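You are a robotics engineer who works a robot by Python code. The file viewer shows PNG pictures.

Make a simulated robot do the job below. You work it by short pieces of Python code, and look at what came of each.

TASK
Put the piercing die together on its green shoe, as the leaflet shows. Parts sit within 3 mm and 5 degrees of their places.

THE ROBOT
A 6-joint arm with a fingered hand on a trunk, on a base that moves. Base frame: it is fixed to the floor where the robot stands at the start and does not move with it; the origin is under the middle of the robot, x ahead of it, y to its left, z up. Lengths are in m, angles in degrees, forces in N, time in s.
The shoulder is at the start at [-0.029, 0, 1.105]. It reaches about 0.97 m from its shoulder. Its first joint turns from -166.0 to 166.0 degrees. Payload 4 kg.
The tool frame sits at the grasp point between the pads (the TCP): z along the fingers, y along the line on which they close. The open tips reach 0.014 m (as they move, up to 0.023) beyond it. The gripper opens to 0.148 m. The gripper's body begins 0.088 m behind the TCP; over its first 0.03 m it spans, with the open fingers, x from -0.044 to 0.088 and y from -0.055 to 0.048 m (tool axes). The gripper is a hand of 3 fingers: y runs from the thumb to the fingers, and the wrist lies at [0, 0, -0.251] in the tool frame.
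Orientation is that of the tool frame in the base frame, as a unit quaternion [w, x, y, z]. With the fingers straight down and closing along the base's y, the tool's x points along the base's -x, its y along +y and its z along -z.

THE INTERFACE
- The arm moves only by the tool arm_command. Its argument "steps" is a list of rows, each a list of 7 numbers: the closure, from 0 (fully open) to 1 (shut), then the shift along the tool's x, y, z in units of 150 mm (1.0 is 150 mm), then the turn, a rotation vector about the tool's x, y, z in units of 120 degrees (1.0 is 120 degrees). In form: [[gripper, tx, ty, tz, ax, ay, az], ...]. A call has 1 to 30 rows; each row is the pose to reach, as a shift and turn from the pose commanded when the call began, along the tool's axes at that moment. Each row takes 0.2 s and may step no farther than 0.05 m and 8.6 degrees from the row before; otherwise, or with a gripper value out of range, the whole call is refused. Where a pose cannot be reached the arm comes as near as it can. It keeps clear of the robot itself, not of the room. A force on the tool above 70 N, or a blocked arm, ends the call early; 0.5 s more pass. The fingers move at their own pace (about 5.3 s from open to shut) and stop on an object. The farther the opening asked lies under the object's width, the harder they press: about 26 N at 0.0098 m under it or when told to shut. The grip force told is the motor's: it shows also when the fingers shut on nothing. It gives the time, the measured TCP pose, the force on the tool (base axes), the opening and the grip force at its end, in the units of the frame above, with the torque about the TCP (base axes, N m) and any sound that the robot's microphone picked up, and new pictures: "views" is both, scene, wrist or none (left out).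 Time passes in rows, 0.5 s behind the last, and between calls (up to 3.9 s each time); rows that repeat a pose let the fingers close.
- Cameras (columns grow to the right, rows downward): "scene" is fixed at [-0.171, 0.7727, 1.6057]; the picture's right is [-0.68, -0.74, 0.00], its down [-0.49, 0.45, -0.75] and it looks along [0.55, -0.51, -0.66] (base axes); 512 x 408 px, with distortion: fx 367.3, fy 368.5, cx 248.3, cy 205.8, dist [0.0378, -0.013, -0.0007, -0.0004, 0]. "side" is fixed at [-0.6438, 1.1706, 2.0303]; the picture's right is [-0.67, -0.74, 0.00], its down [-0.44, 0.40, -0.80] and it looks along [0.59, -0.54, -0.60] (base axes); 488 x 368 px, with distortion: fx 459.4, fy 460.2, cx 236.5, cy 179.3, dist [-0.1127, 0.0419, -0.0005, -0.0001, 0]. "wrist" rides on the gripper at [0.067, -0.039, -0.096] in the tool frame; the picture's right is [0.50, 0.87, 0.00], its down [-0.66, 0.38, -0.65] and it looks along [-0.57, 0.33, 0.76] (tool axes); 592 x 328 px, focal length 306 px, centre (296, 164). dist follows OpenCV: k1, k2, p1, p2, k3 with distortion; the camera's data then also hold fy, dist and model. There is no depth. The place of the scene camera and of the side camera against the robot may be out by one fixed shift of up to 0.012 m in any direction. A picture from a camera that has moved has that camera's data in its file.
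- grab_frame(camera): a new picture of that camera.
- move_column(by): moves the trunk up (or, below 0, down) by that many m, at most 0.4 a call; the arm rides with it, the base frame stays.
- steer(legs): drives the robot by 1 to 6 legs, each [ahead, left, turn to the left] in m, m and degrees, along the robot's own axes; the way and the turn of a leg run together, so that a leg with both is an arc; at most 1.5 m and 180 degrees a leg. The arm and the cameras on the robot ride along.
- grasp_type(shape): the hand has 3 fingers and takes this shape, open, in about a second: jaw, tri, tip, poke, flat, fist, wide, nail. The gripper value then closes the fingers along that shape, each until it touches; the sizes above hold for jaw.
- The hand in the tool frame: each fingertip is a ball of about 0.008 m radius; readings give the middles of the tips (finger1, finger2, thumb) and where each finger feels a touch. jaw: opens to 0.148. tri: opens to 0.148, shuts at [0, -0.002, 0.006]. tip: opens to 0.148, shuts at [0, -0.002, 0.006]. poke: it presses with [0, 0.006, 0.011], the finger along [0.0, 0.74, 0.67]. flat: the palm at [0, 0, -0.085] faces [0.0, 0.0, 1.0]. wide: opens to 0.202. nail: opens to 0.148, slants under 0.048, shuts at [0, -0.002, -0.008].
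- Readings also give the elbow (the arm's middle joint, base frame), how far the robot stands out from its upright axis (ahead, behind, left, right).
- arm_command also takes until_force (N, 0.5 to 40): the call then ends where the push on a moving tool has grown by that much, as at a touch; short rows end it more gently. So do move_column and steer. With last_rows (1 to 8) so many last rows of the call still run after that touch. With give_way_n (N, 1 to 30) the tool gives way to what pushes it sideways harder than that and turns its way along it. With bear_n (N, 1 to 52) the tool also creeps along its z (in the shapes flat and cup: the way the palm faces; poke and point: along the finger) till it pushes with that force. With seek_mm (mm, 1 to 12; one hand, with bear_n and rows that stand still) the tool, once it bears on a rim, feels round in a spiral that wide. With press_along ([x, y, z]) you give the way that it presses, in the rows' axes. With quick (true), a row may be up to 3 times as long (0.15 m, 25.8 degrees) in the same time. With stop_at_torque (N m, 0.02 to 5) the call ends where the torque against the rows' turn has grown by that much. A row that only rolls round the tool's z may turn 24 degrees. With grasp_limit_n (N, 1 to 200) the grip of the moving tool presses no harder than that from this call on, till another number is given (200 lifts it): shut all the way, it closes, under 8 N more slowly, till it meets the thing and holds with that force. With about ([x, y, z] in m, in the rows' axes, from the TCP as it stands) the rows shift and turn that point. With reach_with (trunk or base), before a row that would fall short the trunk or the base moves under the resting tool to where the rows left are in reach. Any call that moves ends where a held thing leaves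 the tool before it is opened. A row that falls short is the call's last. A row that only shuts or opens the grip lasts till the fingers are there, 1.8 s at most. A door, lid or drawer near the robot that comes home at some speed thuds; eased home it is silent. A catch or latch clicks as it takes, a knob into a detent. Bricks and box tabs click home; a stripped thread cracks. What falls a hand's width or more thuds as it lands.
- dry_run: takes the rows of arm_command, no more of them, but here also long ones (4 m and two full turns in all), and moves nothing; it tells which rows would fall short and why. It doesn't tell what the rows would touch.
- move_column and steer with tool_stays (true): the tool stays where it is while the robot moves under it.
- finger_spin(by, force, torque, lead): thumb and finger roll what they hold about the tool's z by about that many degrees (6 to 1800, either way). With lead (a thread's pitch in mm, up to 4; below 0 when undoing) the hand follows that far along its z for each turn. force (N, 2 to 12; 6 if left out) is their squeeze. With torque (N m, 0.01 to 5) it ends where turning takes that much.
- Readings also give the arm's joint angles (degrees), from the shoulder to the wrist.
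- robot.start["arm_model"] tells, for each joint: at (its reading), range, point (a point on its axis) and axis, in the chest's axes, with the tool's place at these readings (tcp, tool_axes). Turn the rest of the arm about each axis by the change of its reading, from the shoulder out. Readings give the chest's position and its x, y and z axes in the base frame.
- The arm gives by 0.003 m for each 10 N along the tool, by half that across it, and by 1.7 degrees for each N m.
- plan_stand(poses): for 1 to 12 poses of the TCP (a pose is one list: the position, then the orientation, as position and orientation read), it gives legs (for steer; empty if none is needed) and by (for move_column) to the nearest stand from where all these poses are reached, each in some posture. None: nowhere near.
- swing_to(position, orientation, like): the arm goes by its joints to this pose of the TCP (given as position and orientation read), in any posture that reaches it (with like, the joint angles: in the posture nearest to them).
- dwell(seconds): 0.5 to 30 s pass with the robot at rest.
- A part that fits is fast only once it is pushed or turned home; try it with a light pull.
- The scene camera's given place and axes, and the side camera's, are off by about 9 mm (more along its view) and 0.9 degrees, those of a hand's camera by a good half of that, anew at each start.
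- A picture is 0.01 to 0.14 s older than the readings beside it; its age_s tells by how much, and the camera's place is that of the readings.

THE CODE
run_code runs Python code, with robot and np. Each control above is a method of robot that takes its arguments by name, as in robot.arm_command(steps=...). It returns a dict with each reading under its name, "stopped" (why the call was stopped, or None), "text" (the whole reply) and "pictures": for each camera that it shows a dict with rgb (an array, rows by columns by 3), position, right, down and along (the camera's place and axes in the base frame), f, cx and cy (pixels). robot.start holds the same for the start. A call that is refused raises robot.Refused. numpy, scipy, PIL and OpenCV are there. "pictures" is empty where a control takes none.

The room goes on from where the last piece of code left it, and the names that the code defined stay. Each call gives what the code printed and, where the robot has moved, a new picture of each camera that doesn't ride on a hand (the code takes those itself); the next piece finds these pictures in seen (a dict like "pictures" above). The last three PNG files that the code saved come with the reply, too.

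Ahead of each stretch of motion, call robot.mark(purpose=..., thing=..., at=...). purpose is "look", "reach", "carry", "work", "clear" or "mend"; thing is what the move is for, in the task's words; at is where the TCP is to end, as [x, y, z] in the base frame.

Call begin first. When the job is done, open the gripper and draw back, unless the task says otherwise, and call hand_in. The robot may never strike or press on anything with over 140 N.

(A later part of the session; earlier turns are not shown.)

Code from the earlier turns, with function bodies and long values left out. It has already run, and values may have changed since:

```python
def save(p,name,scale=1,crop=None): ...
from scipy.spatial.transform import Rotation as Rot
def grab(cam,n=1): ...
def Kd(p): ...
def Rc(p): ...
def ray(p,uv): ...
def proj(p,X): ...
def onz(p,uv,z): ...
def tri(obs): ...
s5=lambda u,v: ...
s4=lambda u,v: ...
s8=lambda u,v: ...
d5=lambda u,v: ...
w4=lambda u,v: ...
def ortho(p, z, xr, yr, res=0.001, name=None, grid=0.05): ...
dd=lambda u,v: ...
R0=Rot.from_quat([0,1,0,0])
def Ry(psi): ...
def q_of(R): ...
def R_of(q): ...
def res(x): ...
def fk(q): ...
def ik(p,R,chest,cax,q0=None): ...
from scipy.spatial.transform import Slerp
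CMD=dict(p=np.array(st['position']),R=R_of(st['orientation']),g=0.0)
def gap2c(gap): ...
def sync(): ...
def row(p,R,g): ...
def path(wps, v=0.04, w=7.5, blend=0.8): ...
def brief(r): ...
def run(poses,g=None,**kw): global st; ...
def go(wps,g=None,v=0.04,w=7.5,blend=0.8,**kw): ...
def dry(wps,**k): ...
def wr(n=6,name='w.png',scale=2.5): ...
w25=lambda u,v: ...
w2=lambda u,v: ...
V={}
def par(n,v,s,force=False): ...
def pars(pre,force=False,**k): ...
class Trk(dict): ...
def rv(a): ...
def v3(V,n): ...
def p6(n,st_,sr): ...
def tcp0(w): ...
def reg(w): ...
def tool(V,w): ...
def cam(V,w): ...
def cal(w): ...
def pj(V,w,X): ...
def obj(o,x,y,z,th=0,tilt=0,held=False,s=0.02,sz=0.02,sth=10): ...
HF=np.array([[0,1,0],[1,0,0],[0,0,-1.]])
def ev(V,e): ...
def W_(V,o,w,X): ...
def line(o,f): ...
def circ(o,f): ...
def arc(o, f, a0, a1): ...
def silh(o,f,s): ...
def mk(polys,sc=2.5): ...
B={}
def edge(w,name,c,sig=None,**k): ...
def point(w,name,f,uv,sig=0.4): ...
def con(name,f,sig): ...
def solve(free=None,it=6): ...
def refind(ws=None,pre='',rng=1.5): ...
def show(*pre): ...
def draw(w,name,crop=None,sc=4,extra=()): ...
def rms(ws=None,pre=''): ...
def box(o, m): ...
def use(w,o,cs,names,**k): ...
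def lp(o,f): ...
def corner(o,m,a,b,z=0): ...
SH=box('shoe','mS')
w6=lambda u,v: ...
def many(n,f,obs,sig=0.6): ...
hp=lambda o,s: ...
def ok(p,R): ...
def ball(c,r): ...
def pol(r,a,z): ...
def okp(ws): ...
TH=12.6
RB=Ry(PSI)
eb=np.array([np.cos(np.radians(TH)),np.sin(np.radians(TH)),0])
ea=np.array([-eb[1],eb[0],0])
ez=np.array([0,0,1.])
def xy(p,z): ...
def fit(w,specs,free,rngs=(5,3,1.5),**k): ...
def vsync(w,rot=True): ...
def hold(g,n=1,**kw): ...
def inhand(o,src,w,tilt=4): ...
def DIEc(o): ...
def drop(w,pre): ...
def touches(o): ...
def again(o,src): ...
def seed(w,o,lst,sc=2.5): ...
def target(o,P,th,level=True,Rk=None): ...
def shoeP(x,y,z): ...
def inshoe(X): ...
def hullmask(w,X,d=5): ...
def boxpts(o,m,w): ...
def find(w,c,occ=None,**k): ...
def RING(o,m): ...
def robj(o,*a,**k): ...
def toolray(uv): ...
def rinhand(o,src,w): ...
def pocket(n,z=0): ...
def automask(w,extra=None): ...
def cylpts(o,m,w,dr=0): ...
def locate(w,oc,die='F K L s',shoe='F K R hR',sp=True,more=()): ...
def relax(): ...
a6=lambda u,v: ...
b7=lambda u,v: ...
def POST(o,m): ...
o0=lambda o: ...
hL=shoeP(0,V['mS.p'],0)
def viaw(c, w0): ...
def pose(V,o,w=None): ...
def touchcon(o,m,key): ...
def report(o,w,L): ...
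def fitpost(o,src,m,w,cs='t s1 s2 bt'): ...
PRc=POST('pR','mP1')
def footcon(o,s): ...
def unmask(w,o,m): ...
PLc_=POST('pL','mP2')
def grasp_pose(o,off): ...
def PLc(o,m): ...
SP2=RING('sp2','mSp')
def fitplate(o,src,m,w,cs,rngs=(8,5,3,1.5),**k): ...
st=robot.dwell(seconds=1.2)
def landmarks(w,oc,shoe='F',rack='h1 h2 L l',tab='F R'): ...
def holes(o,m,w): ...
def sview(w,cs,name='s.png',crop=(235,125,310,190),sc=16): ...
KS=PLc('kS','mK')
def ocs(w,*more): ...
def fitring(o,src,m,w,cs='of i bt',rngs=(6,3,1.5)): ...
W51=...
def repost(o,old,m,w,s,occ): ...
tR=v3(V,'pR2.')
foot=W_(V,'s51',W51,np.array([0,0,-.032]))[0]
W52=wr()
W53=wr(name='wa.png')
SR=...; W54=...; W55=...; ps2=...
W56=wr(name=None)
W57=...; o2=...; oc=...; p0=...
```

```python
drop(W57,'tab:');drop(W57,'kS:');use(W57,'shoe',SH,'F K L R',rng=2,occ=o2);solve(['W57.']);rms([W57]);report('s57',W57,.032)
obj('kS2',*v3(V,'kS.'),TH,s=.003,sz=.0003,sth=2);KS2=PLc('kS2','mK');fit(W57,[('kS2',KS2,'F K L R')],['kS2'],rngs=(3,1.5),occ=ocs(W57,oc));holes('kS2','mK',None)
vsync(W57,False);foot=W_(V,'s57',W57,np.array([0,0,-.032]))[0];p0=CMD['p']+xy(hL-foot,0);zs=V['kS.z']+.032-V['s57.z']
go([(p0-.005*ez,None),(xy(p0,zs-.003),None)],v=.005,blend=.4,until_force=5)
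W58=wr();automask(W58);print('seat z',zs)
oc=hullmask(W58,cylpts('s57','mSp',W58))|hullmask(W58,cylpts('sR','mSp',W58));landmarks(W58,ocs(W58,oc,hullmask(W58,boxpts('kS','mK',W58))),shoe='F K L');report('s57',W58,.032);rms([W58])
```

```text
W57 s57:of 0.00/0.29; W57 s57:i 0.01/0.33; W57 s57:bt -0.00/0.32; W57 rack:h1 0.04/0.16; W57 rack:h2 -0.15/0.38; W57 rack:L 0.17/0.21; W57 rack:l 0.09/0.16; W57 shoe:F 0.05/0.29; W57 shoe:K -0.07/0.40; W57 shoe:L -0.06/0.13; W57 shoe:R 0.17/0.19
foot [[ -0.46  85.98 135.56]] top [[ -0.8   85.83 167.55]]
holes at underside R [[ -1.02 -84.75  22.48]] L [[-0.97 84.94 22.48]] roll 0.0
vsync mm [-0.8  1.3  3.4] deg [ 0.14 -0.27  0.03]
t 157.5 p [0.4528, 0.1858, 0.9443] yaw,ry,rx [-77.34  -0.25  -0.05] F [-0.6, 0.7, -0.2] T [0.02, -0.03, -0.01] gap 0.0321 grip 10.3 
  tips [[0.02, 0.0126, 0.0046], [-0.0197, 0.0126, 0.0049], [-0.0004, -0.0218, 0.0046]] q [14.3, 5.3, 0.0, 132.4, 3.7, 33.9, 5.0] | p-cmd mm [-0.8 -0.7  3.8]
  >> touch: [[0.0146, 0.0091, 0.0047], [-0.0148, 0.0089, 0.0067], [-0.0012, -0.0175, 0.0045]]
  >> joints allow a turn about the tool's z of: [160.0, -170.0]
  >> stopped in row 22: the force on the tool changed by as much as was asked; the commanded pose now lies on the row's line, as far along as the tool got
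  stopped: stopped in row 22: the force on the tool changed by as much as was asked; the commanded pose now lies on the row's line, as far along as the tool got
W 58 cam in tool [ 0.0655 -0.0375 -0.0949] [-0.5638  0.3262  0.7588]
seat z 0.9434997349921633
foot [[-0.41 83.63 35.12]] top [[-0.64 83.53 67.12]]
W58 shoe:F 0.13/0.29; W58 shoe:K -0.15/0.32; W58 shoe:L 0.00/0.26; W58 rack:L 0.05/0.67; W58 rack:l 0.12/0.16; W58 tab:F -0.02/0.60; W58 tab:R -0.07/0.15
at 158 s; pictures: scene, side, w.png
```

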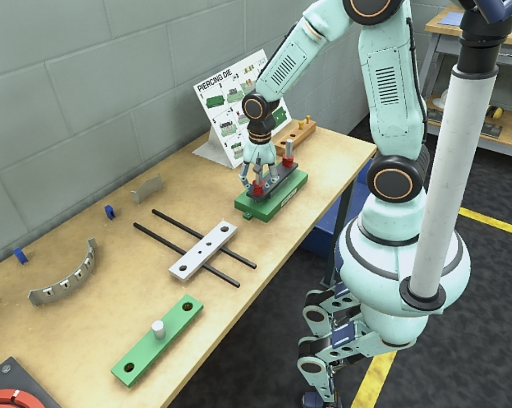

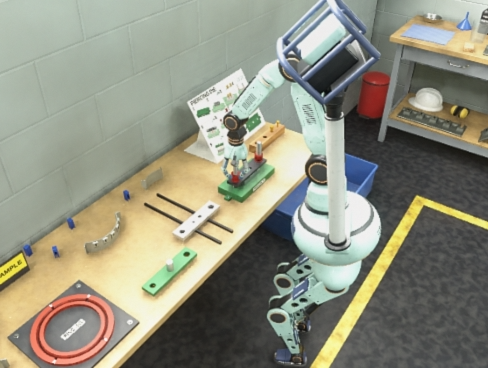

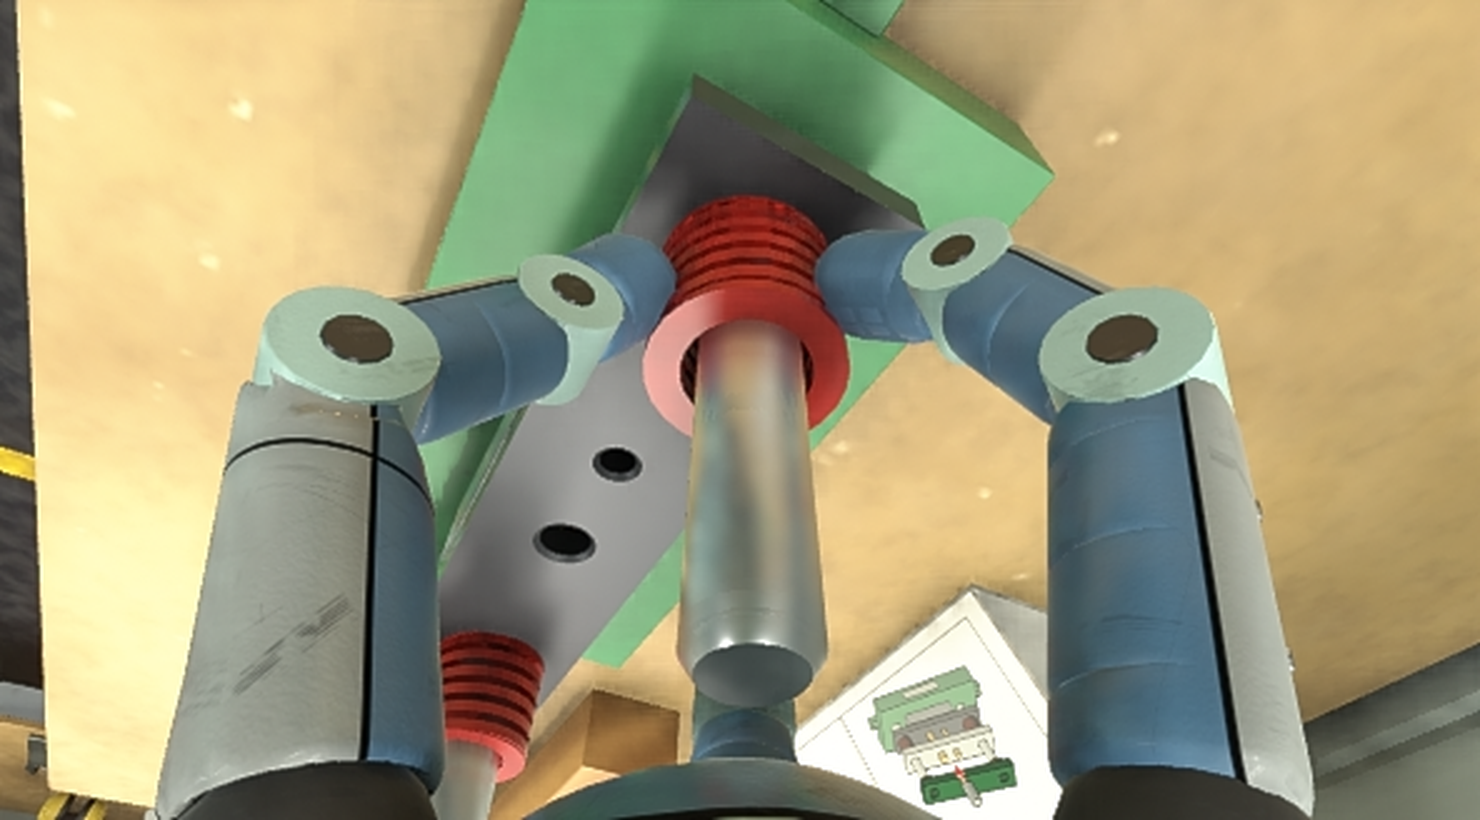

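```python
vsync(W58,False);CMD['R']=RB
run([(CMD['p']+.0011*ea+.0002*eb,RB)])
robot.mark(purpose='clear',thing='second red spring',at=list(xy(CMD['p'],1.04)))
hold(gap2c(.056))
W59=wr(name='wa.png');automask(W59)
robj('sL',*shoeP(0,.085,.0668),s=.003,sz=.0004);SL=RING('sL','mSp');robj('sR',*shoeP(0,-.085,.0668),s=.003,sz=.0004)
for k in [k for k,b in B.items() if b['name'].startswith('sR:')]: del B[k]
oc=hullmask(W59,cylpts('sL','mSp',W59))|hullmask(W59,cylpts('sR','mSp',W59));landmarks(W59,ocs(W59,oc,hullmask(W59,boxpts('kS','mK',W59))),shoe='F K L')
for r in (4,2):
    use(W59,'sL',SL,'on bt s1 s2',rng=r);use(W54,'sR',SR,'on bt s1 s2',rng=r);use(W57,'sR',SR,'on bt s1 s2',rng=r);solve(['sL.','sR.'])
report('sL',None,.032);report('sR',None,.032)
vsync(W59,False);p0=CMD['p'].copy();gp,RP=grasp_pose('pp',.018);gp=gp+.0011*ea
robot.mark(purpose='reach',thing='silver punch plate',at=list(xy(gp,.873)))
wp=[(xy(p0,1.05),RB),(xy(p0+.4*(gp-p0),1.04),RB),(xy(gp+.03*(p0-gp),.94),RP),(xy(gp,.905),RP)];print(okp(wp))
ps=path(wp,v=.034,blend=.55);run(ps,[CMD['g']]*2+[gap2c(.102)]*(len(ps)-2))
W60=wr();automask(W60);PP=PLc('pp','mP')
fit(W60,[('pp',PP,'F K R b s hR')],[]);use(W60,'pp',PP,'bb hRb',rng=3);solve(['mP.hb']);show('W60','mP');rms([W60]);draw(W60,'w.png',None,2.5)
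```

```text
vsync mm [ 0.7 -0.5 -0.5] deg [0.11 0.11 0.08]
t 158.0 p [0.4534, 0.1867, 0.9442] yaw,ry,rx [-77.34  -0.25  -0.05] F [-1.2, 0.9, -0.5] T [0.01, -0.01, -0.01] gap 0.0321 grip 9.6 
  tips [[0.02, 0.0126, 0.0046], [-0.0197, 0.0126, 0.0049], [-0.0004, -0.0218, 0.0046]] q [14.2, 5.4, 0.0, 132.2, 3.7, 33.9, 5.1] | p-cmd mm [-0.1  0.3  0.4]
  >> touch: [[0.0145, 0.0084, 0.0044], [-0.0157, 0.0084, 0.0059], [-0.0009, -0.0166, 0.005]]
  >> joints allow a turn about the tool's z of: [160.0, -170.0]
t 159.2 p [0.4534, 0.1867, 0.9441] yaw,ry,rx [-77.34  -0.25  -0.05] F [0.3, -0.3, -0.9] T [0.01, 0.01, 0.0] gap 0.0565 grip 0.0 
  tips [[0.031, 0.018, 0.0064], [-0.0304, 0.0186, 0.0058], [-0.0006, -0.0356, 0.006]] q [14.2, 5.4, 0.0, 132.2, 3.8, 33.9, 5.0] | p-cmd mm [-0.1  0.3  0.3]
  >> mean force: [0.01, -0.14, 0.02]
  >> joints allow a turn about the tool's z of: [160.0, -170.0]
W 59 cam in tool [ 0.0646 -0.0371 -0.096 ] [-0.5638  0.3276  0.7582]
foot [[ 0.2  83.86 34.53]] top [[ 0.2  83.86 66.53]]
foot [[  0.03 -86.08  33.85]] top [[  0.03 -86.08  65.85]]
vsync mm [ 0.7 -0.4 -0.1] deg [ 0.06 -0.12  0.17]
every row is in reach
t 162.4 p [0.4282, 0.4237, 0.9055] yaw,ry,rx [-77.34  -0.18  -0.14] F [-0.5, 0.1, -0.4] T [-0.04, 0.04, 0.0] gap 0.0992 grip 0.0 
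  tips [[0.0511, 0.0283, 0.0056], [-0.051, 0.0287, 0.0057], [-0.0003, -0.0584, 0.0064]] q [-16.1, 23.6, 0.0, 109.6, -4.1, 38.5, 41.3] | p-cmd mm [-0.8 -0.2  0.5]
  >> joints allow a turn about the tool's z of: [130.0, -210.0]
W 60 cam in tool [ 0.0678 -0.036  -0.0948] [-0.5649  0.3278  0.7573]
W60 tx -0.59(0.07) rx 0.01(0.06) ty -1.15(0.10) ry 0.03(0.08) tz 0.70(0.16) rz -0.01(0.04)
mP w 52.21(0.08) l 220.58(0.28) h 14.02(0.05) hR 11.03(0.05) hL 9.33(0.06) b 6.52(0.04) s 4.26(0.07) hb 11.90(0.08)
W60 pp:F -0.07/0.13; W60 pp:K -0.11/0.15; W60 pp:R -0.12/0.14; W60 pp:b -0.27/0.69; W60 pp:s 0.18/0.53; W60 pp:hR -0.18/0.39; W60 pp:bb 0.02/0.13; W60 pp:hRb -0.01/0.22
at 162 s; pictures: scene, side, wa.png, w.png
```

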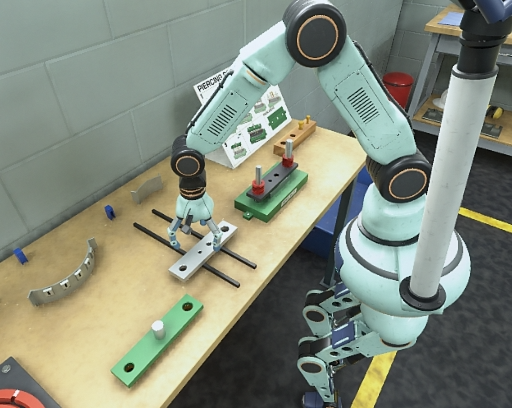

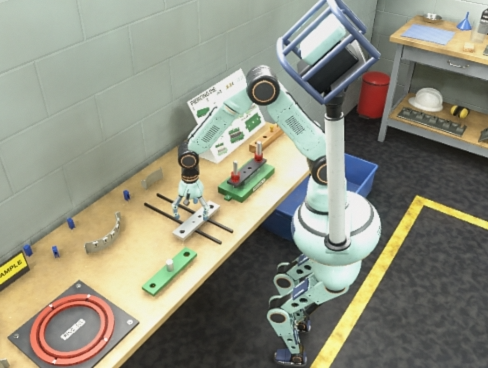

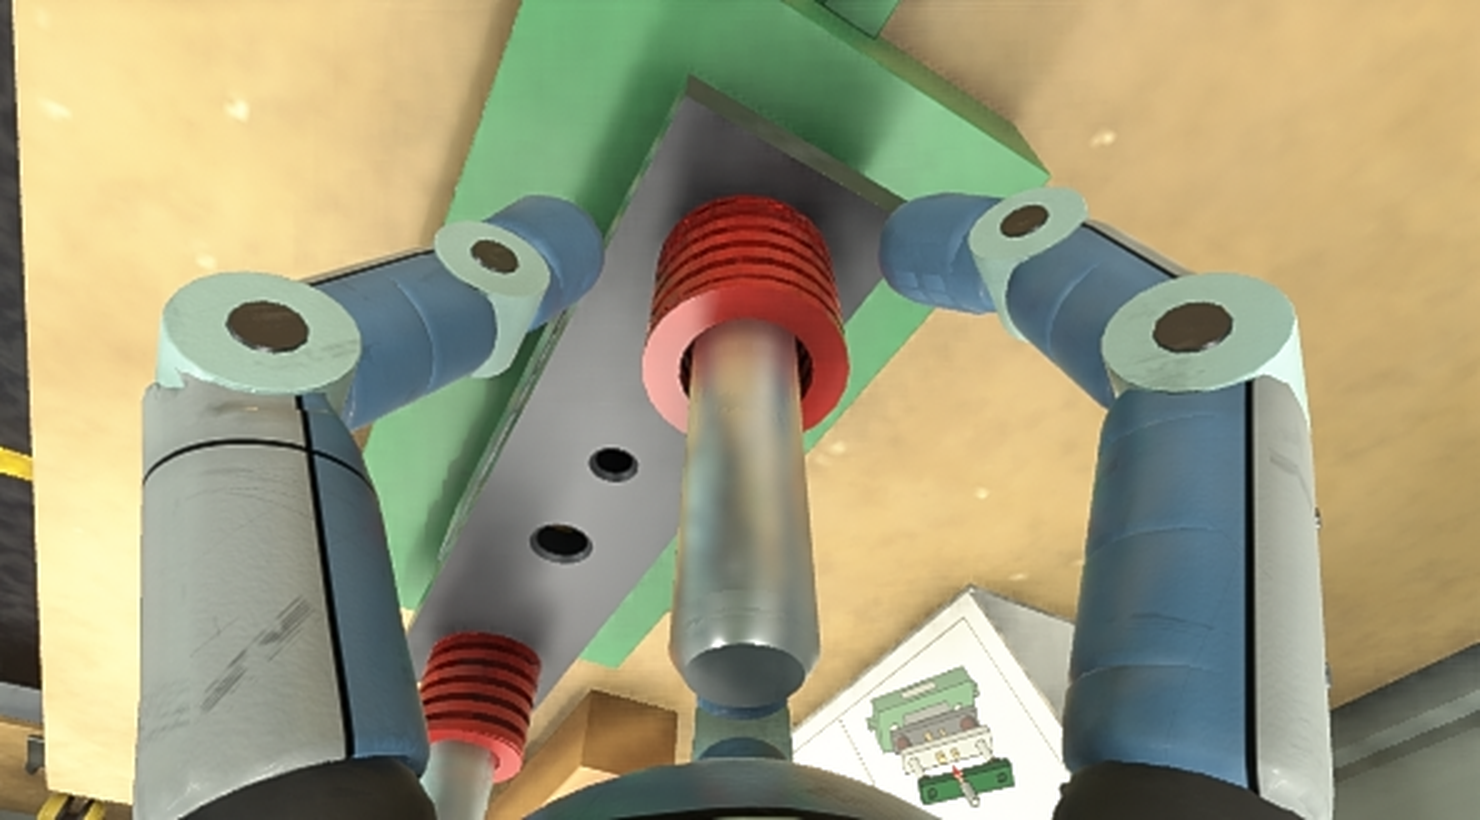

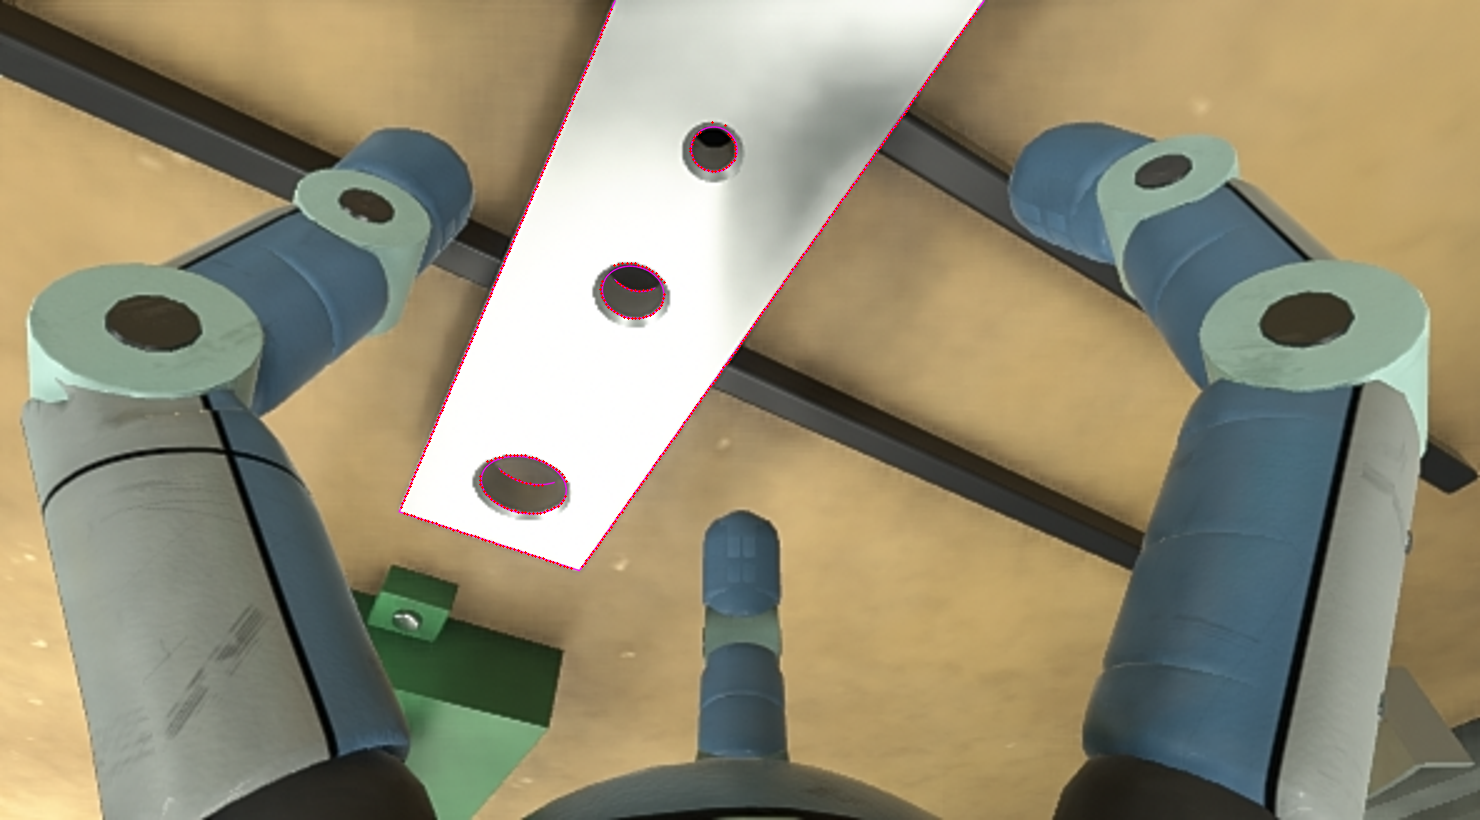

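```python
print('rails',(onz(cal(W60),[w25(895,128),w25(877,152),w25(733,362),w25(716,385)],.8624)-v3(V,'pp.'))@ea)
vsync(W60,False);go([(xy(gp,.8785),RP)],v=.012,blend=.6)
W61=wr(name=None);automask(W61);fit(W61,[('pp',PP,'F K R b s hR bb hRb'),('shoe',SH,'L K')],[]);a,R=tool(V,W61);print(a,(W61['tips']@R.T+a)[:,2]-.0086,HF.T@R.T@(v3(V,'pp.')-a))
if .8776<a[2]<.8797:
    hold(gap2c(.057),grasp_limit_n=4)
    W62=wr();automask(W62);fitplate('q62','pp','mP',W62,'F K R b s hR bb hRb');
```

```text
rails [ 0.0371  0.0313 -0.0303 -0.0389]
vsync mm [-0.2 -0.4  0.7] deg [-0.1  -0.13  0.05]
t 163.4 p [0.4288, 0.4248, 0.878] yaw,ry,rx [-77.34  -0.09  -0.07] F [0.7, 0.2, 0.8] T [0.02, 0.0, 0.02] gap 0.0992 grip 0.0 
  tips [[0.0511, 0.0283, 0.0056], [-0.051, 0.0287, 0.0057], [-0.0003, -0.0584, 0.0064]] q [-15.9, 26.7, 0.0, 110.0, -4.3, 35.0, 41.5] | p-cmd mm [-0.2  0.9 -0.5]
  >> joints allow a turn about the tool's z of: [130.0, -210.0]
W 61 cam in tool [ 0.0656 -0.0376 -0.0955] [-0.5663  0.3265  0.7567]
[0.429  0.4243 0.878 ] [0.8638 0.8637 0.863 ] [-0.0181 -0.0015 -0.0016]
t 165.2 p [0.4269, 0.4233, 0.8785] yaw,ry,rx [-77.34  -0.09  -0.07] F [-2.9, -1.2, 0.2] T [-0.04, 0.02, 0.0] gap 0.0673 grip 4.6 
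  tips [[0.0275, 0.0158, 0.0045], [-0.0271, 0.0162, 0.0049], [-0.0001, -0.0491, 0.0062]] q [-15.9, 26.7, 0.0, 110.1, -4.3, 34.9, 41.5] | p-cmd mm [-2.1 -0.6  0. ]
  >> mean force: [-1.66, -0.29, -0.3]
  >> touch: [[0.0281, 0.0083, 0.0042], [-0.0273, 0.0086, 0.0053], [-0.0002, -0.0427, 0.0059]]
  >> joints allow a turn about the tool's z of: [130.0, -210.0]
W 62 cam in tool [ 0.0664 -0.0384 -0.0958] [-0.5652  0.3275  0.7572]
q62 x -17.40(0.04) y -1.52(0.11) z -1.82(0.16) th -0.11(0.04) rx -0.06(0.06) ry -0.10(0.27)
touch in part frame mm [[25.6, 29.7, -2.4], [26.0, -25.7, -3.6], [-25.3, 1.3, -4.0]]
W62 q62:F -0.12/0.15; W62 q62:K -0.15/0.15; W62 q62:R -0.14/0.20; W62 q62:b -0.31/0.50; W62 q62:s 0.01/0.52; W62 q62:hR -0.01/0.34; W62 q62:bb -0.07/0.15; W62 q62:hRb 0.25/0.28
at 165 s; pictures: scene, side, w.png
```

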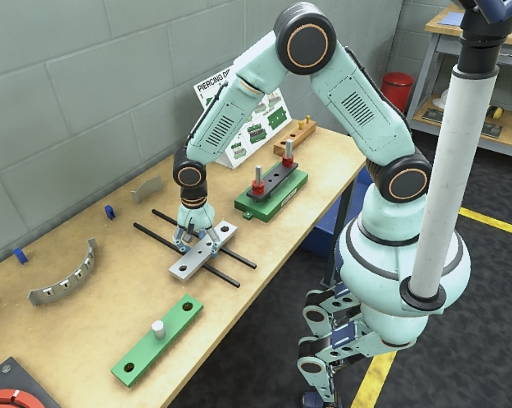

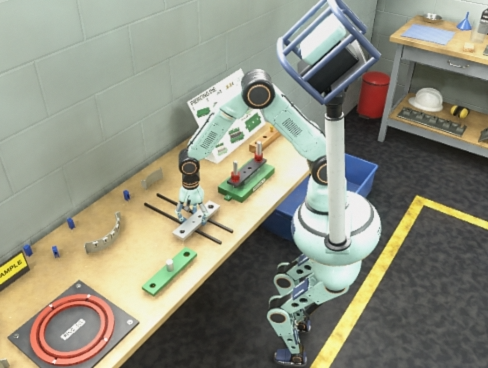

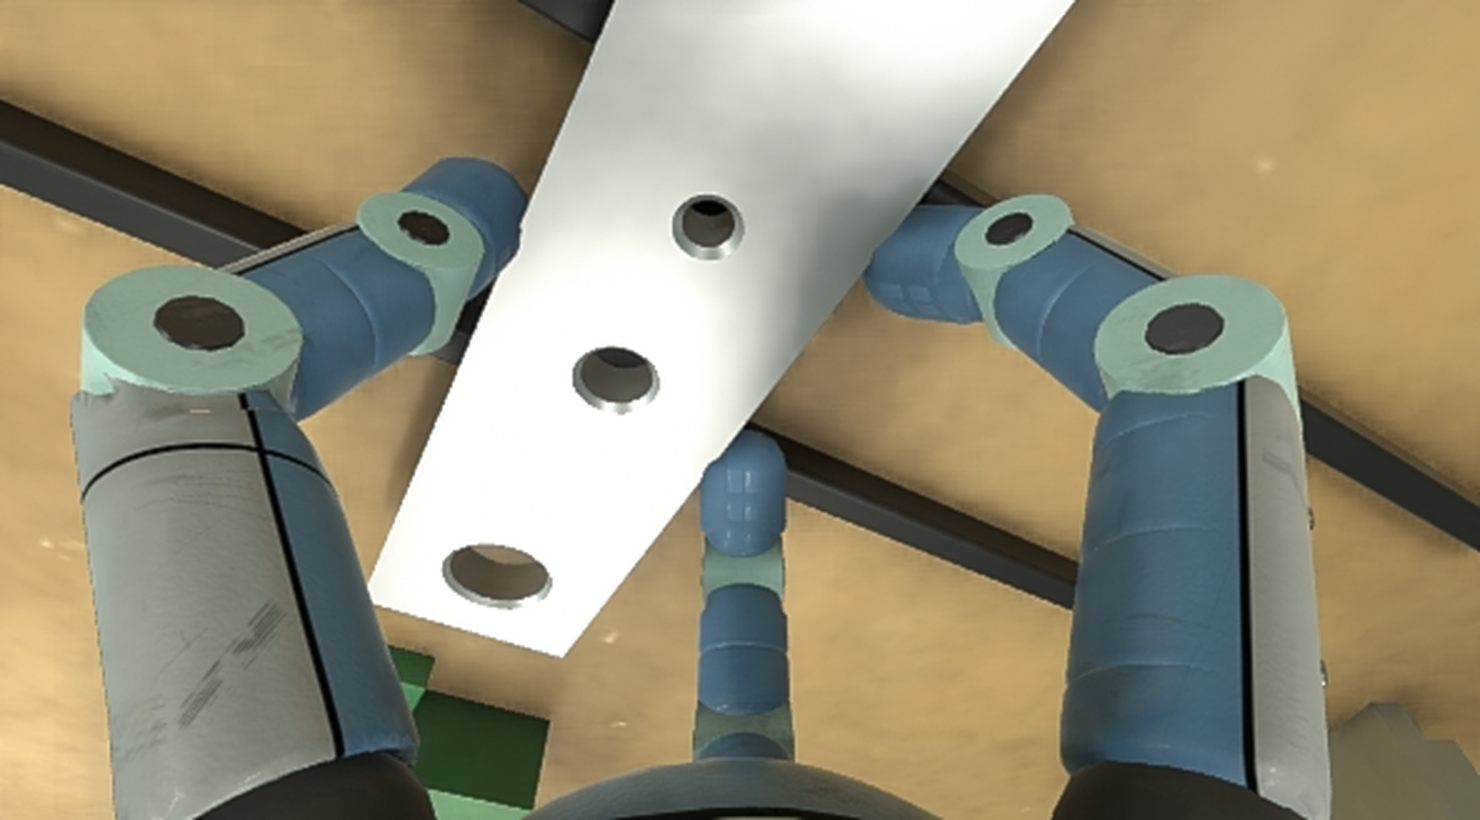

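```python
p0=CMD['p'].copy()
run([(p0-ez*d,RP) for d in (.002,.004,.006,.008)],g=1.0,grasp_limit_n=4)
W63=wr();automask(W63);fitplate('q63','q62','mP',W63,'F K R b s hR bb hRb',rngs=(14,9,5,3,1.5));
```

```text
t 166.5 p [0.4272, 0.4247, 0.8727] yaw,ry,rx [-77.34  -0.13   0.34] F [-3.7, -1.7, 7.5] T [0.12, 0.09, -0.02] gap 0.0661 grip 4.2 
  tips [[0.0251, 0.0158, 0.0036], [-0.0255, 0.0155, 0.0049], [-0.0001, -0.0491, 0.0062]] q [-15.9, 27.3, 0.0, 110.2, -4.0, 34.0, 41.3] | p-cmd mm [-1.8  0.8  2.2]
  >> touch: [[0.0292, 0.0125, 0.0105], [-0.0286, 0.0106, 0.0066], [-0.0008, -0.0429, 0.0063]]
  >> joints allow a turn about the tool's z of: [130.0, -210.0]
W 63 cam in tool [ 0.0667 -0.0369 -0.0951] [-0.5656  0.3283  0.7564]
q63 x -17.25(0.04) y -1.97(0.11) z 3.41(0.15) th -0.13(0.04) rx -0.35(0.06) ry -0.41(0.28)
touch in part frame mm [[29.6, 31.3, -13.9], [27.8, -26.5, -10.4], [-25.7, 1.2, -9.5]]
W63 q63:F -0.11/0.14; W63 q63:K -0.14/0.13; W63 q63:R -0.23/0.26; W63 q63:b -0.32/0.51; W63 q63:s 0.21/0.44; W63 q63:hR -0.11/0.39; W63 q63:bb -0.07/0.14; W63 q63:hRb 0.52/0.51
at 166 s; pictures: scene, side, w.png
```

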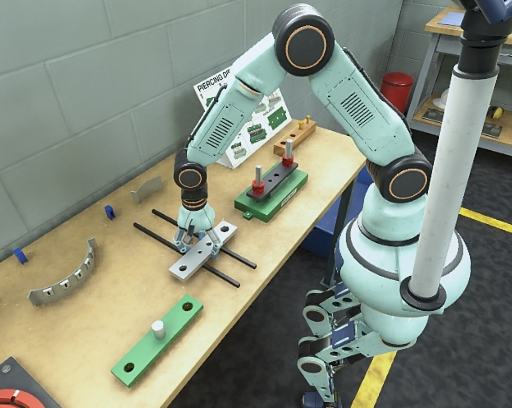

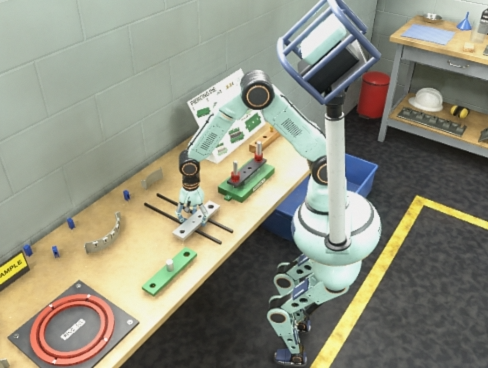

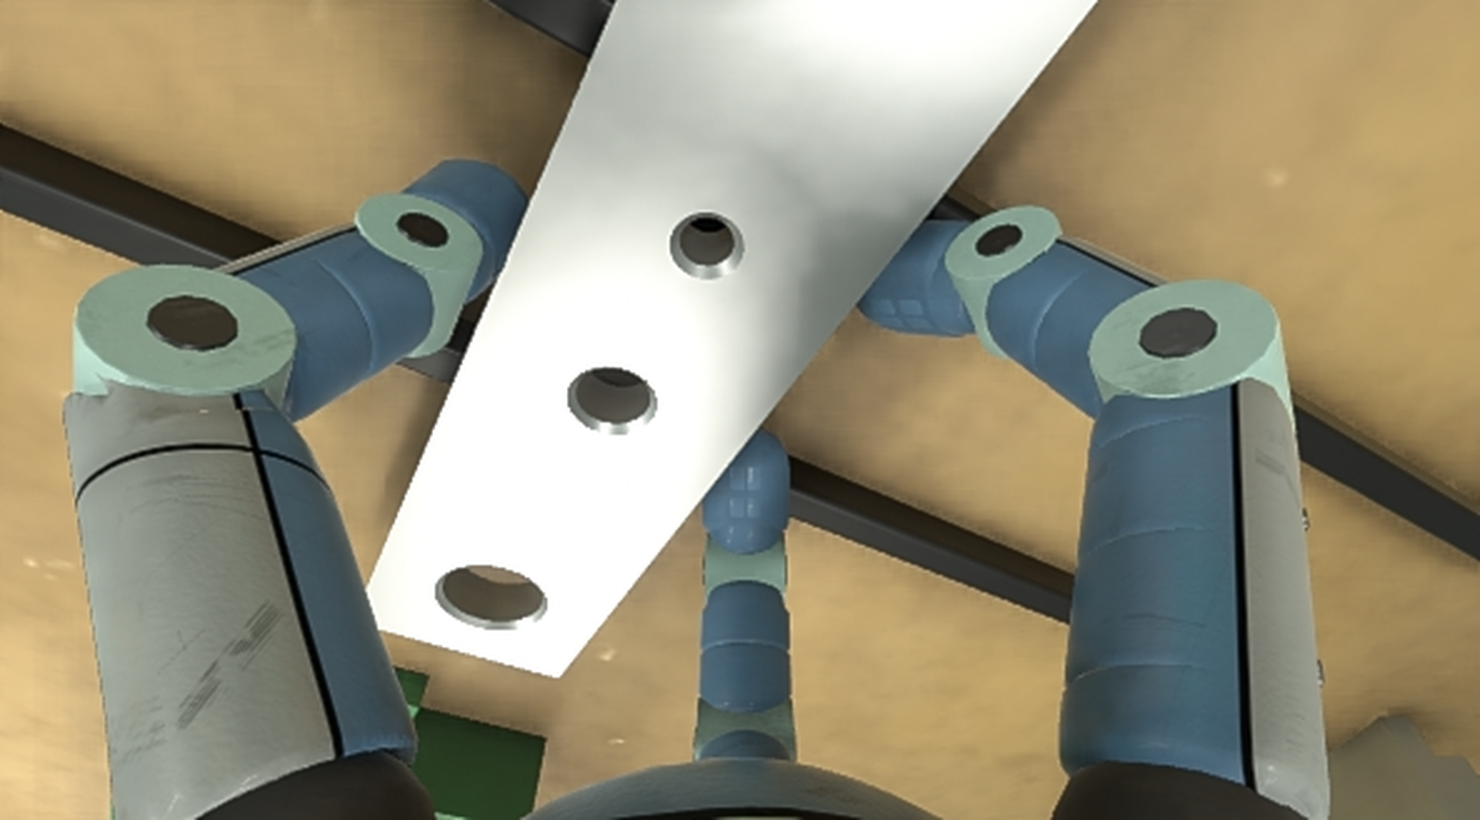

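```python
hold(1.0,n=4,grasp_limit_n=200)
W64=wr();automask(W64);fitplate('q64','q63','mP',W64,'F K R b s hR bb hRb',rngs=(14,9,5,3,1.5));
```

```text
t 167.8 p [0.4277, 0.4239, 0.8711] yaw,ry,rx [-77.25   0.09   0.07] F [-0.9, -0.5, 5.2] T [-0.07, 0.2, 0.0] gap 0.058 grip 26.2 
  tips [[0.0119, 0.0141, 0.0009], [-0.0111, 0.0141, -0.0001], [0.0005, -0.0482, 0.0047]] q [-15.8, 27.6, 0.0, 109.9, -3.8, 34.4, 41.0] | p-cmd mm [-1.3 -0.   0.6]
  >> mean force: [-2.3, -1.07, 4.83]
  >> touch: [[0.012, 0.009, 0.0007], [-0.0108, 0.0089, 0.0018], [0.0001, -0.0429, 0.0047]]
  >> joints allow a turn about the tool's z of: [130.0, -210.0]
W 64 cam in tool [ 0.0677 -0.0374 -0.0963] [-0.5649  0.327   0.7576]
q64 x -17.51(0.04) y -1.99(0.11) z 4.57(0.15) th -0.17(0.04) rx -0.15(0.05) ry -0.76(0.28)
touch in part frame mm [[26.4, 14.1, -5.6], [26.4, -8.7, -6.7], [-25.5, 2.0, -8.9]]
W64 q64:F -0.12/0.13; W64 q64:K -0.05/0.12; W64 q64:R -0.18/0.26; W64 q64:b -0.27/0.48; W64 q64:s 0.08/0.50; W64 q64:hR -0.12/0.38; W64 q64:bb -0.03/0.13; W64 q64:hRb 0.62/0.62
at 168 s; pictures: scene, side, w.png
```

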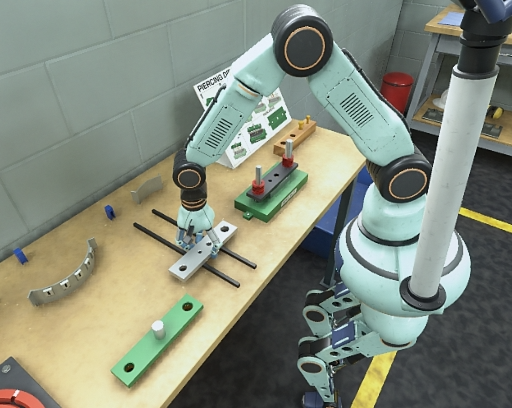

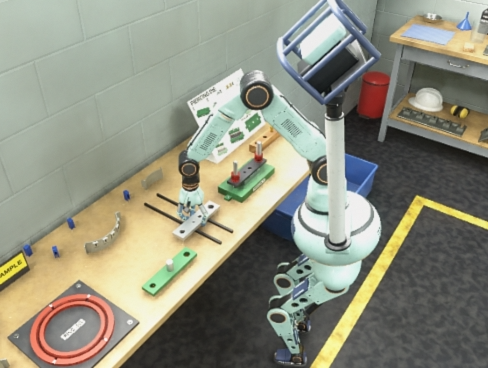

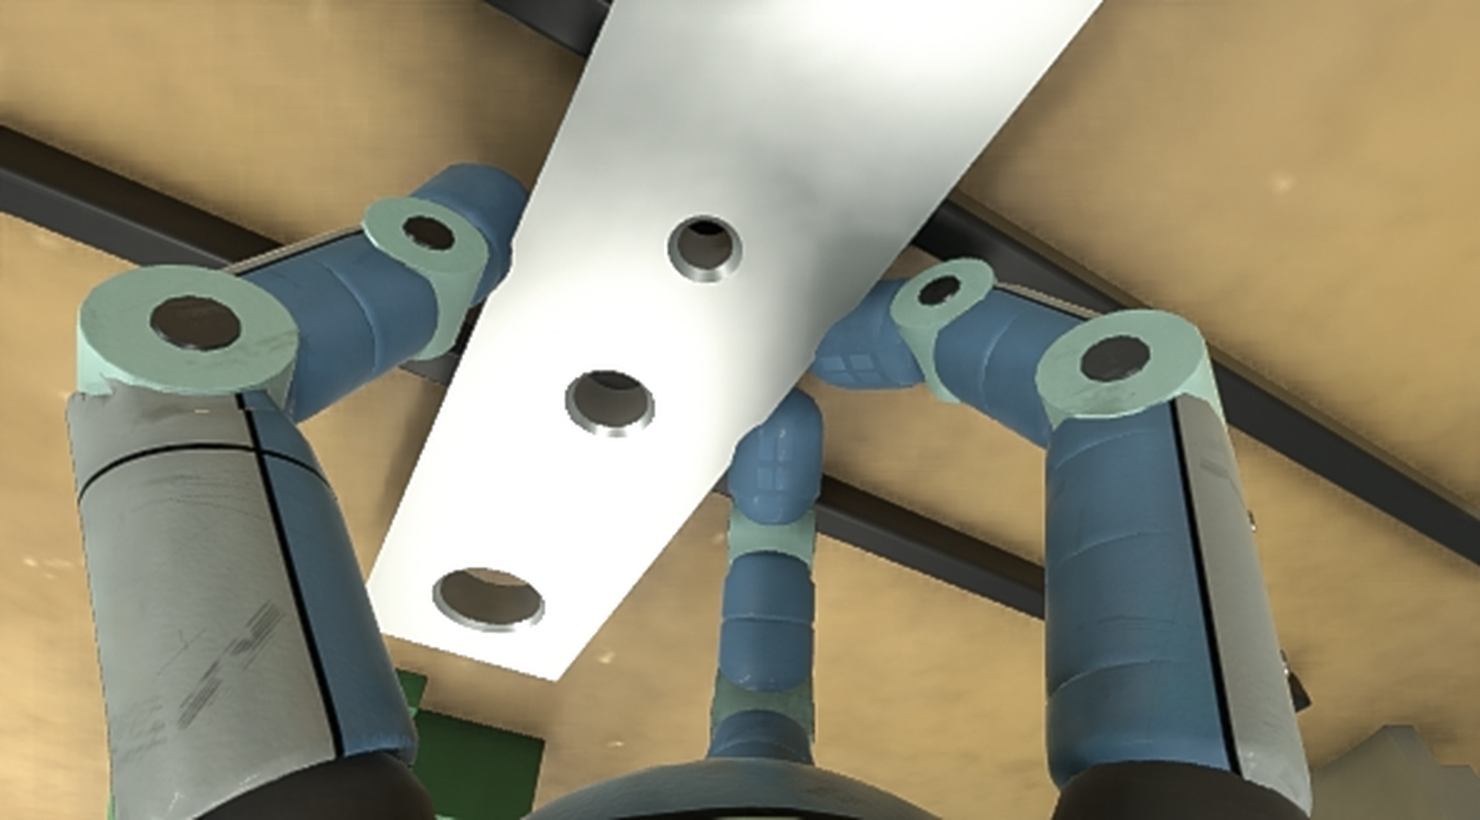

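```python
robot.mark(purpose='carry',thing='silver punch plate',at=list(shoeP(.019,0,.077)))
p0=CMD['p'].copy();go([(xy(p0,.89),RP)],v=.006,blend=.5)
W65=wr(name=None);automask(W65);fitplate('q65','q64','mP',W65,'F K R b s hR bb hRb',rngs=(14,9,5,3,1.5))
if V['q65.z']>.002 and abs(V['q65.rx'])<2 and abs(V['q65.ry'])<3 and st['wrist_force'][2]<-8:
    p1,R1=target('q65',shoeP(0,0,.124+.014+.010),TH)
    wp=[(xy(p0+.02*(p1-p0),.97),RP),(xy(p0+.2*(p1-p0),1.055),R1),(xy(p0+.95*(p1-p0),1.05),R1),(p1,R1)];print(okp(wp))
    go(wp,v=.024,blend=1.1)
    W66=wr();automask(W66);C=fitplate('q66','q65','mP',W66,'F K R b s hR bb hRb',rngs=(14,9,5,3,1.5))
    landmarks(W66,hullmask(W66,boxpts('q66','mP',W66)));show('W66');rms([W66]);holes('q66','mP',W66);draw(W66,'w.png',None,2.5,[PRc['t']])
else: draw(W65,'w.png',None,2.5)
```

```text
t 169.3 p [0.4285, 0.4251, 0.8891] yaw,ry,rx [-77.18  -0.23   0.11] F [-1.1, 0.5, -10.7] T [0.05, -0.2, 0.01] gap 0.0579 grip 26.0 
  tips [[0.0132, 0.0119, 0.0022], [-0.0126, 0.0116, 0.0011], [0.0003, -0.0487, 0.006]] q [-16.0, 25.1, 0.0, 110.1, -4.0, 36.3, 41.2] | p-cmd mm [-0.5  1.2 -0.9]
  >> touch: [[0.0122, 0.0072, 0.0033], [-0.0106, 0.0077, 0.004], [-0.0003, -0.0454, 0.0063]]
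  >> joints allow a turn about the tool's z of: [130.0, -210.0]
W 65 cam in tool [ 0.0674 -0.0375 -0.0967] [-0.565   0.3265  0.7578]
q65 x -18.93(0.04) y -1.86(0.11) z 3.10(0.15) th 0.02(0.04) rx 0.53(0.05) ry -0.60(0.28)
touch in part frame mm [[26.1, 14.0, -6.8], [26.6, -8.8, -7.3], [-26.6, 1.5, -9.1]]
W65 q65:F -0.11/0.13; W65 q65:K -0.13/0.14; W65 q65:R -0.26/0.29; W65 q65:b -0.34/0.50; W65 q65:s 0.17/0.54; W65 q65:hR -0.02/0.36; W65 q65:bb 0.04/0.18; W65 q65:hRb 0.50/0.54
every row is in reach
t 174.1 p [0.4899, 0.1118, 1.0258] yaw,ry,rx [-77.17   0.34  -0.61] F [-0.3, -0.2, -10.5] T [0.07, -0.2, 0.03] gap 0.056 grip 25.9 
  tips [[0.0092, 0.013, -0.0005], [-0.0081, 0.0143, 0.0], [-0.0005, -0.0487, 0.0063]] q [28.3, -0.8, 0.0, 123.7, 4.5, 49.9, -8.8] | p-cmd mm [-0.4  1.4 -0.9]
  >> touch: [[0.0088, 0.0077, 0.0029], [-0.0084, 0.0088, 0.0022], [-0.0006, -0.0424, 0.0066]]
  >> joints allow a turn about the tool's z of: [180.0, -160.0]
W 66 cam in tool [ 0.0659 -0.0378 -0.096 ] [-0.5667  0.3275  0.756 ]
q66 x -17.73(0.04) y -0.87(0.10) z 3.07(0.14) th 1.45(0.04) rx -2.16(0.05) ry -1.18(0.28)
touch in part frame mm [[25.5, 9.3, -6.1], [26.2, -8.0, -6.1], [-24.8, 1.3, -9.1]]
W66 q66:F -0.11/0.12; W66 q66:K -0.14/0.16; W66 q66:R -0.14/0.21; W66 q66:b -0.31/0.62; W66 q66:s 0.15/0.20; W66 q66:hR -0.02/0.36; W66 q66:bb -0.05/0.18; W66 q66:hRb 0.32/0.35
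W66 tx 0.67(0.21) rx 0.00(0.04) ty -0.74(0.34) ry -0.05(0.06) tz -1.30(0.28) rz -0.13(0.05)
W66 q66:F -0.11/0.12; W66 q66:K -0.14/0.16; W66 q66:R -0.14/0.21; W66 q66:b -0.31/0.62; W66 q66:s 0.15/0.20; W66 q66:hR -0.02/0.36; W66 q66:bb -0.05/0.18; W66 q66:hRb 0.32/0.35; W66 shoe:F 0.12/0.28; W66 rack:h1 -0.23/0.30; W66 rack:L -0.01/0.08; W66 tab:F -0.01/0.26; W66 tab:R 0.02/0.09
holes at underside R [[  4.54 -84.23 135.85]] L [[ -0.    85.21 127.79]] roll 0.69
at 174 s; pictures: scene, side, w.png
```

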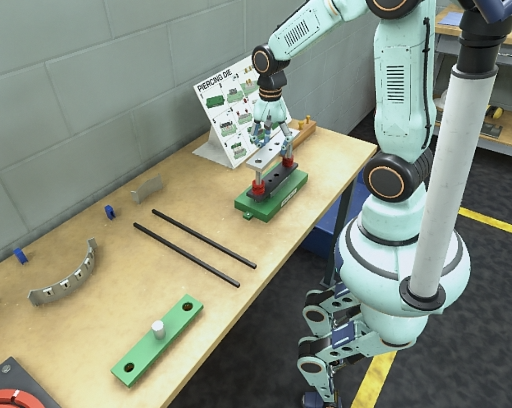

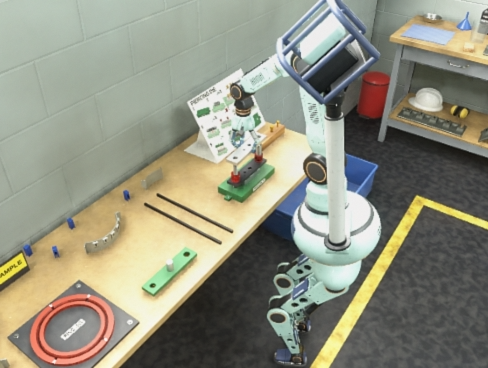

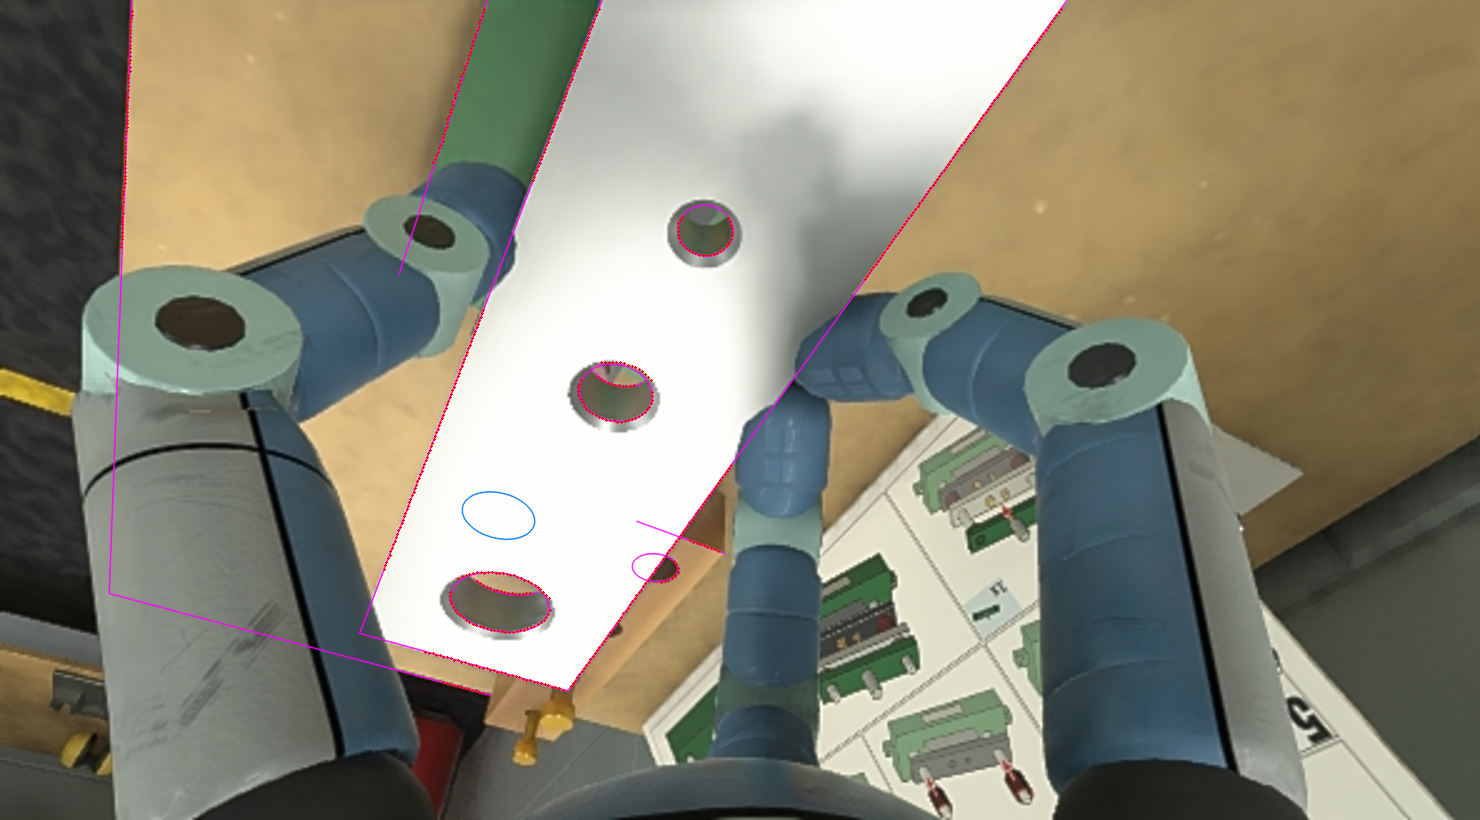

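```python
vsync(W66);p1,R1=target('q66',shoeP(-.0004,0,.124+.014+.004),TH);print(p1-CMD['p'],(R1*R0.inv()).as_euler('zyx',degrees=True))
Rm=Slerp([0,1],Rot.concatenate([CMD['R'],R1]))
run([(CMD['p']+.25*(p1-CMD['p']),Rm(.35)),(CMD['p']+.75*(p1-CMD['p']),Rm(.85)),(p1,R1)])
W67=wr();automask(W67)
C=fitplate('q67','q66','mP',W67,'F K R b s hR bb hRb')
landmarks(W67,hullmask(W67,boxpts('q67','mP',W67)));show('W67');holes('q67','mP',W67);draw(W67,'w.png',None,2.5,[PRc['t']])
sview(W67,[C[k] for k in ('F','K','L','l','f','hL','hR')]+[PRc['u1'],PRc['u2'],PLc_['u1'],PLc_['u2']]);
```

```text
vsync mm [ 0.8  0.4 -2.1] deg [ 0.02 -0.17  0.15]
[-0.0021 -0.002  -0.004 ] [-78.8798   1.5779   1.8882]
t 175.2 p [0.4876, 0.1094, 1.0224] yaw,ry,rx [-79.16   1.97   1.93] F [0.4, -0.2, -11.1] T [0.01, -0.22, -0.03] gap 0.0561 grip 26.1 
  tips [[0.0111, 0.0126, 0.0005], [-0.0081, 0.0143, 0.0], [-0.0005, -0.0487, 0.0063]] q [30.4, -0.1, 0.0, 123.7, 8.1, 51.0, -11.3] | p-cmd mm [-1.4  0.6  1.8]
  >> touch: [[0.009, 0.0076, 0.0033], [-0.0079, 0.0083, 0.0022], [-0.0006, -0.0437, 0.0063]]
  >> joints allow a turn about the tool's z of: [180.0, -160.0]
W 67 cam in tool [ 0.0664 -0.0382 -0.0957] [-0.5686  0.3258  0.7553]
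q67 x -17.88(0.04) y -0.70(0.11) z 2.80(0.15) th 1.43(0.04) rx -3.16(0.05) ry -0.81(0.28)
touch in part frame mm [[25.6, 9.4, -5.9], [25.9, -7.5, -5.8], [-25.9, 1.2, -8.7]]
W67 q67:F -0.12/0.14; W67 q67:K -0.15/0.15; W67 q67:R -0.16/0.20; W67 q67:b -0.39/0.59; W67 q67:s 0.07/0.57; W67 q67:hR -0.11/0.37; W67 q67:bb 0.01/0.18; W67 q67:hRb 0.31/0.34
W67 tx 0.51(0.20) rx -0.03(0.04) ty -0.38(0.31) ry -0.03(0.05) tz -0.90(0.28) rz -0.02(0.05)
holes at underside R [[ -1.94 -84.65 130.2 ]] L [[ -0.87  85.02 127.32]] roll -0.79
at 175 s; pictures: scene, side, w.png, s.png
```

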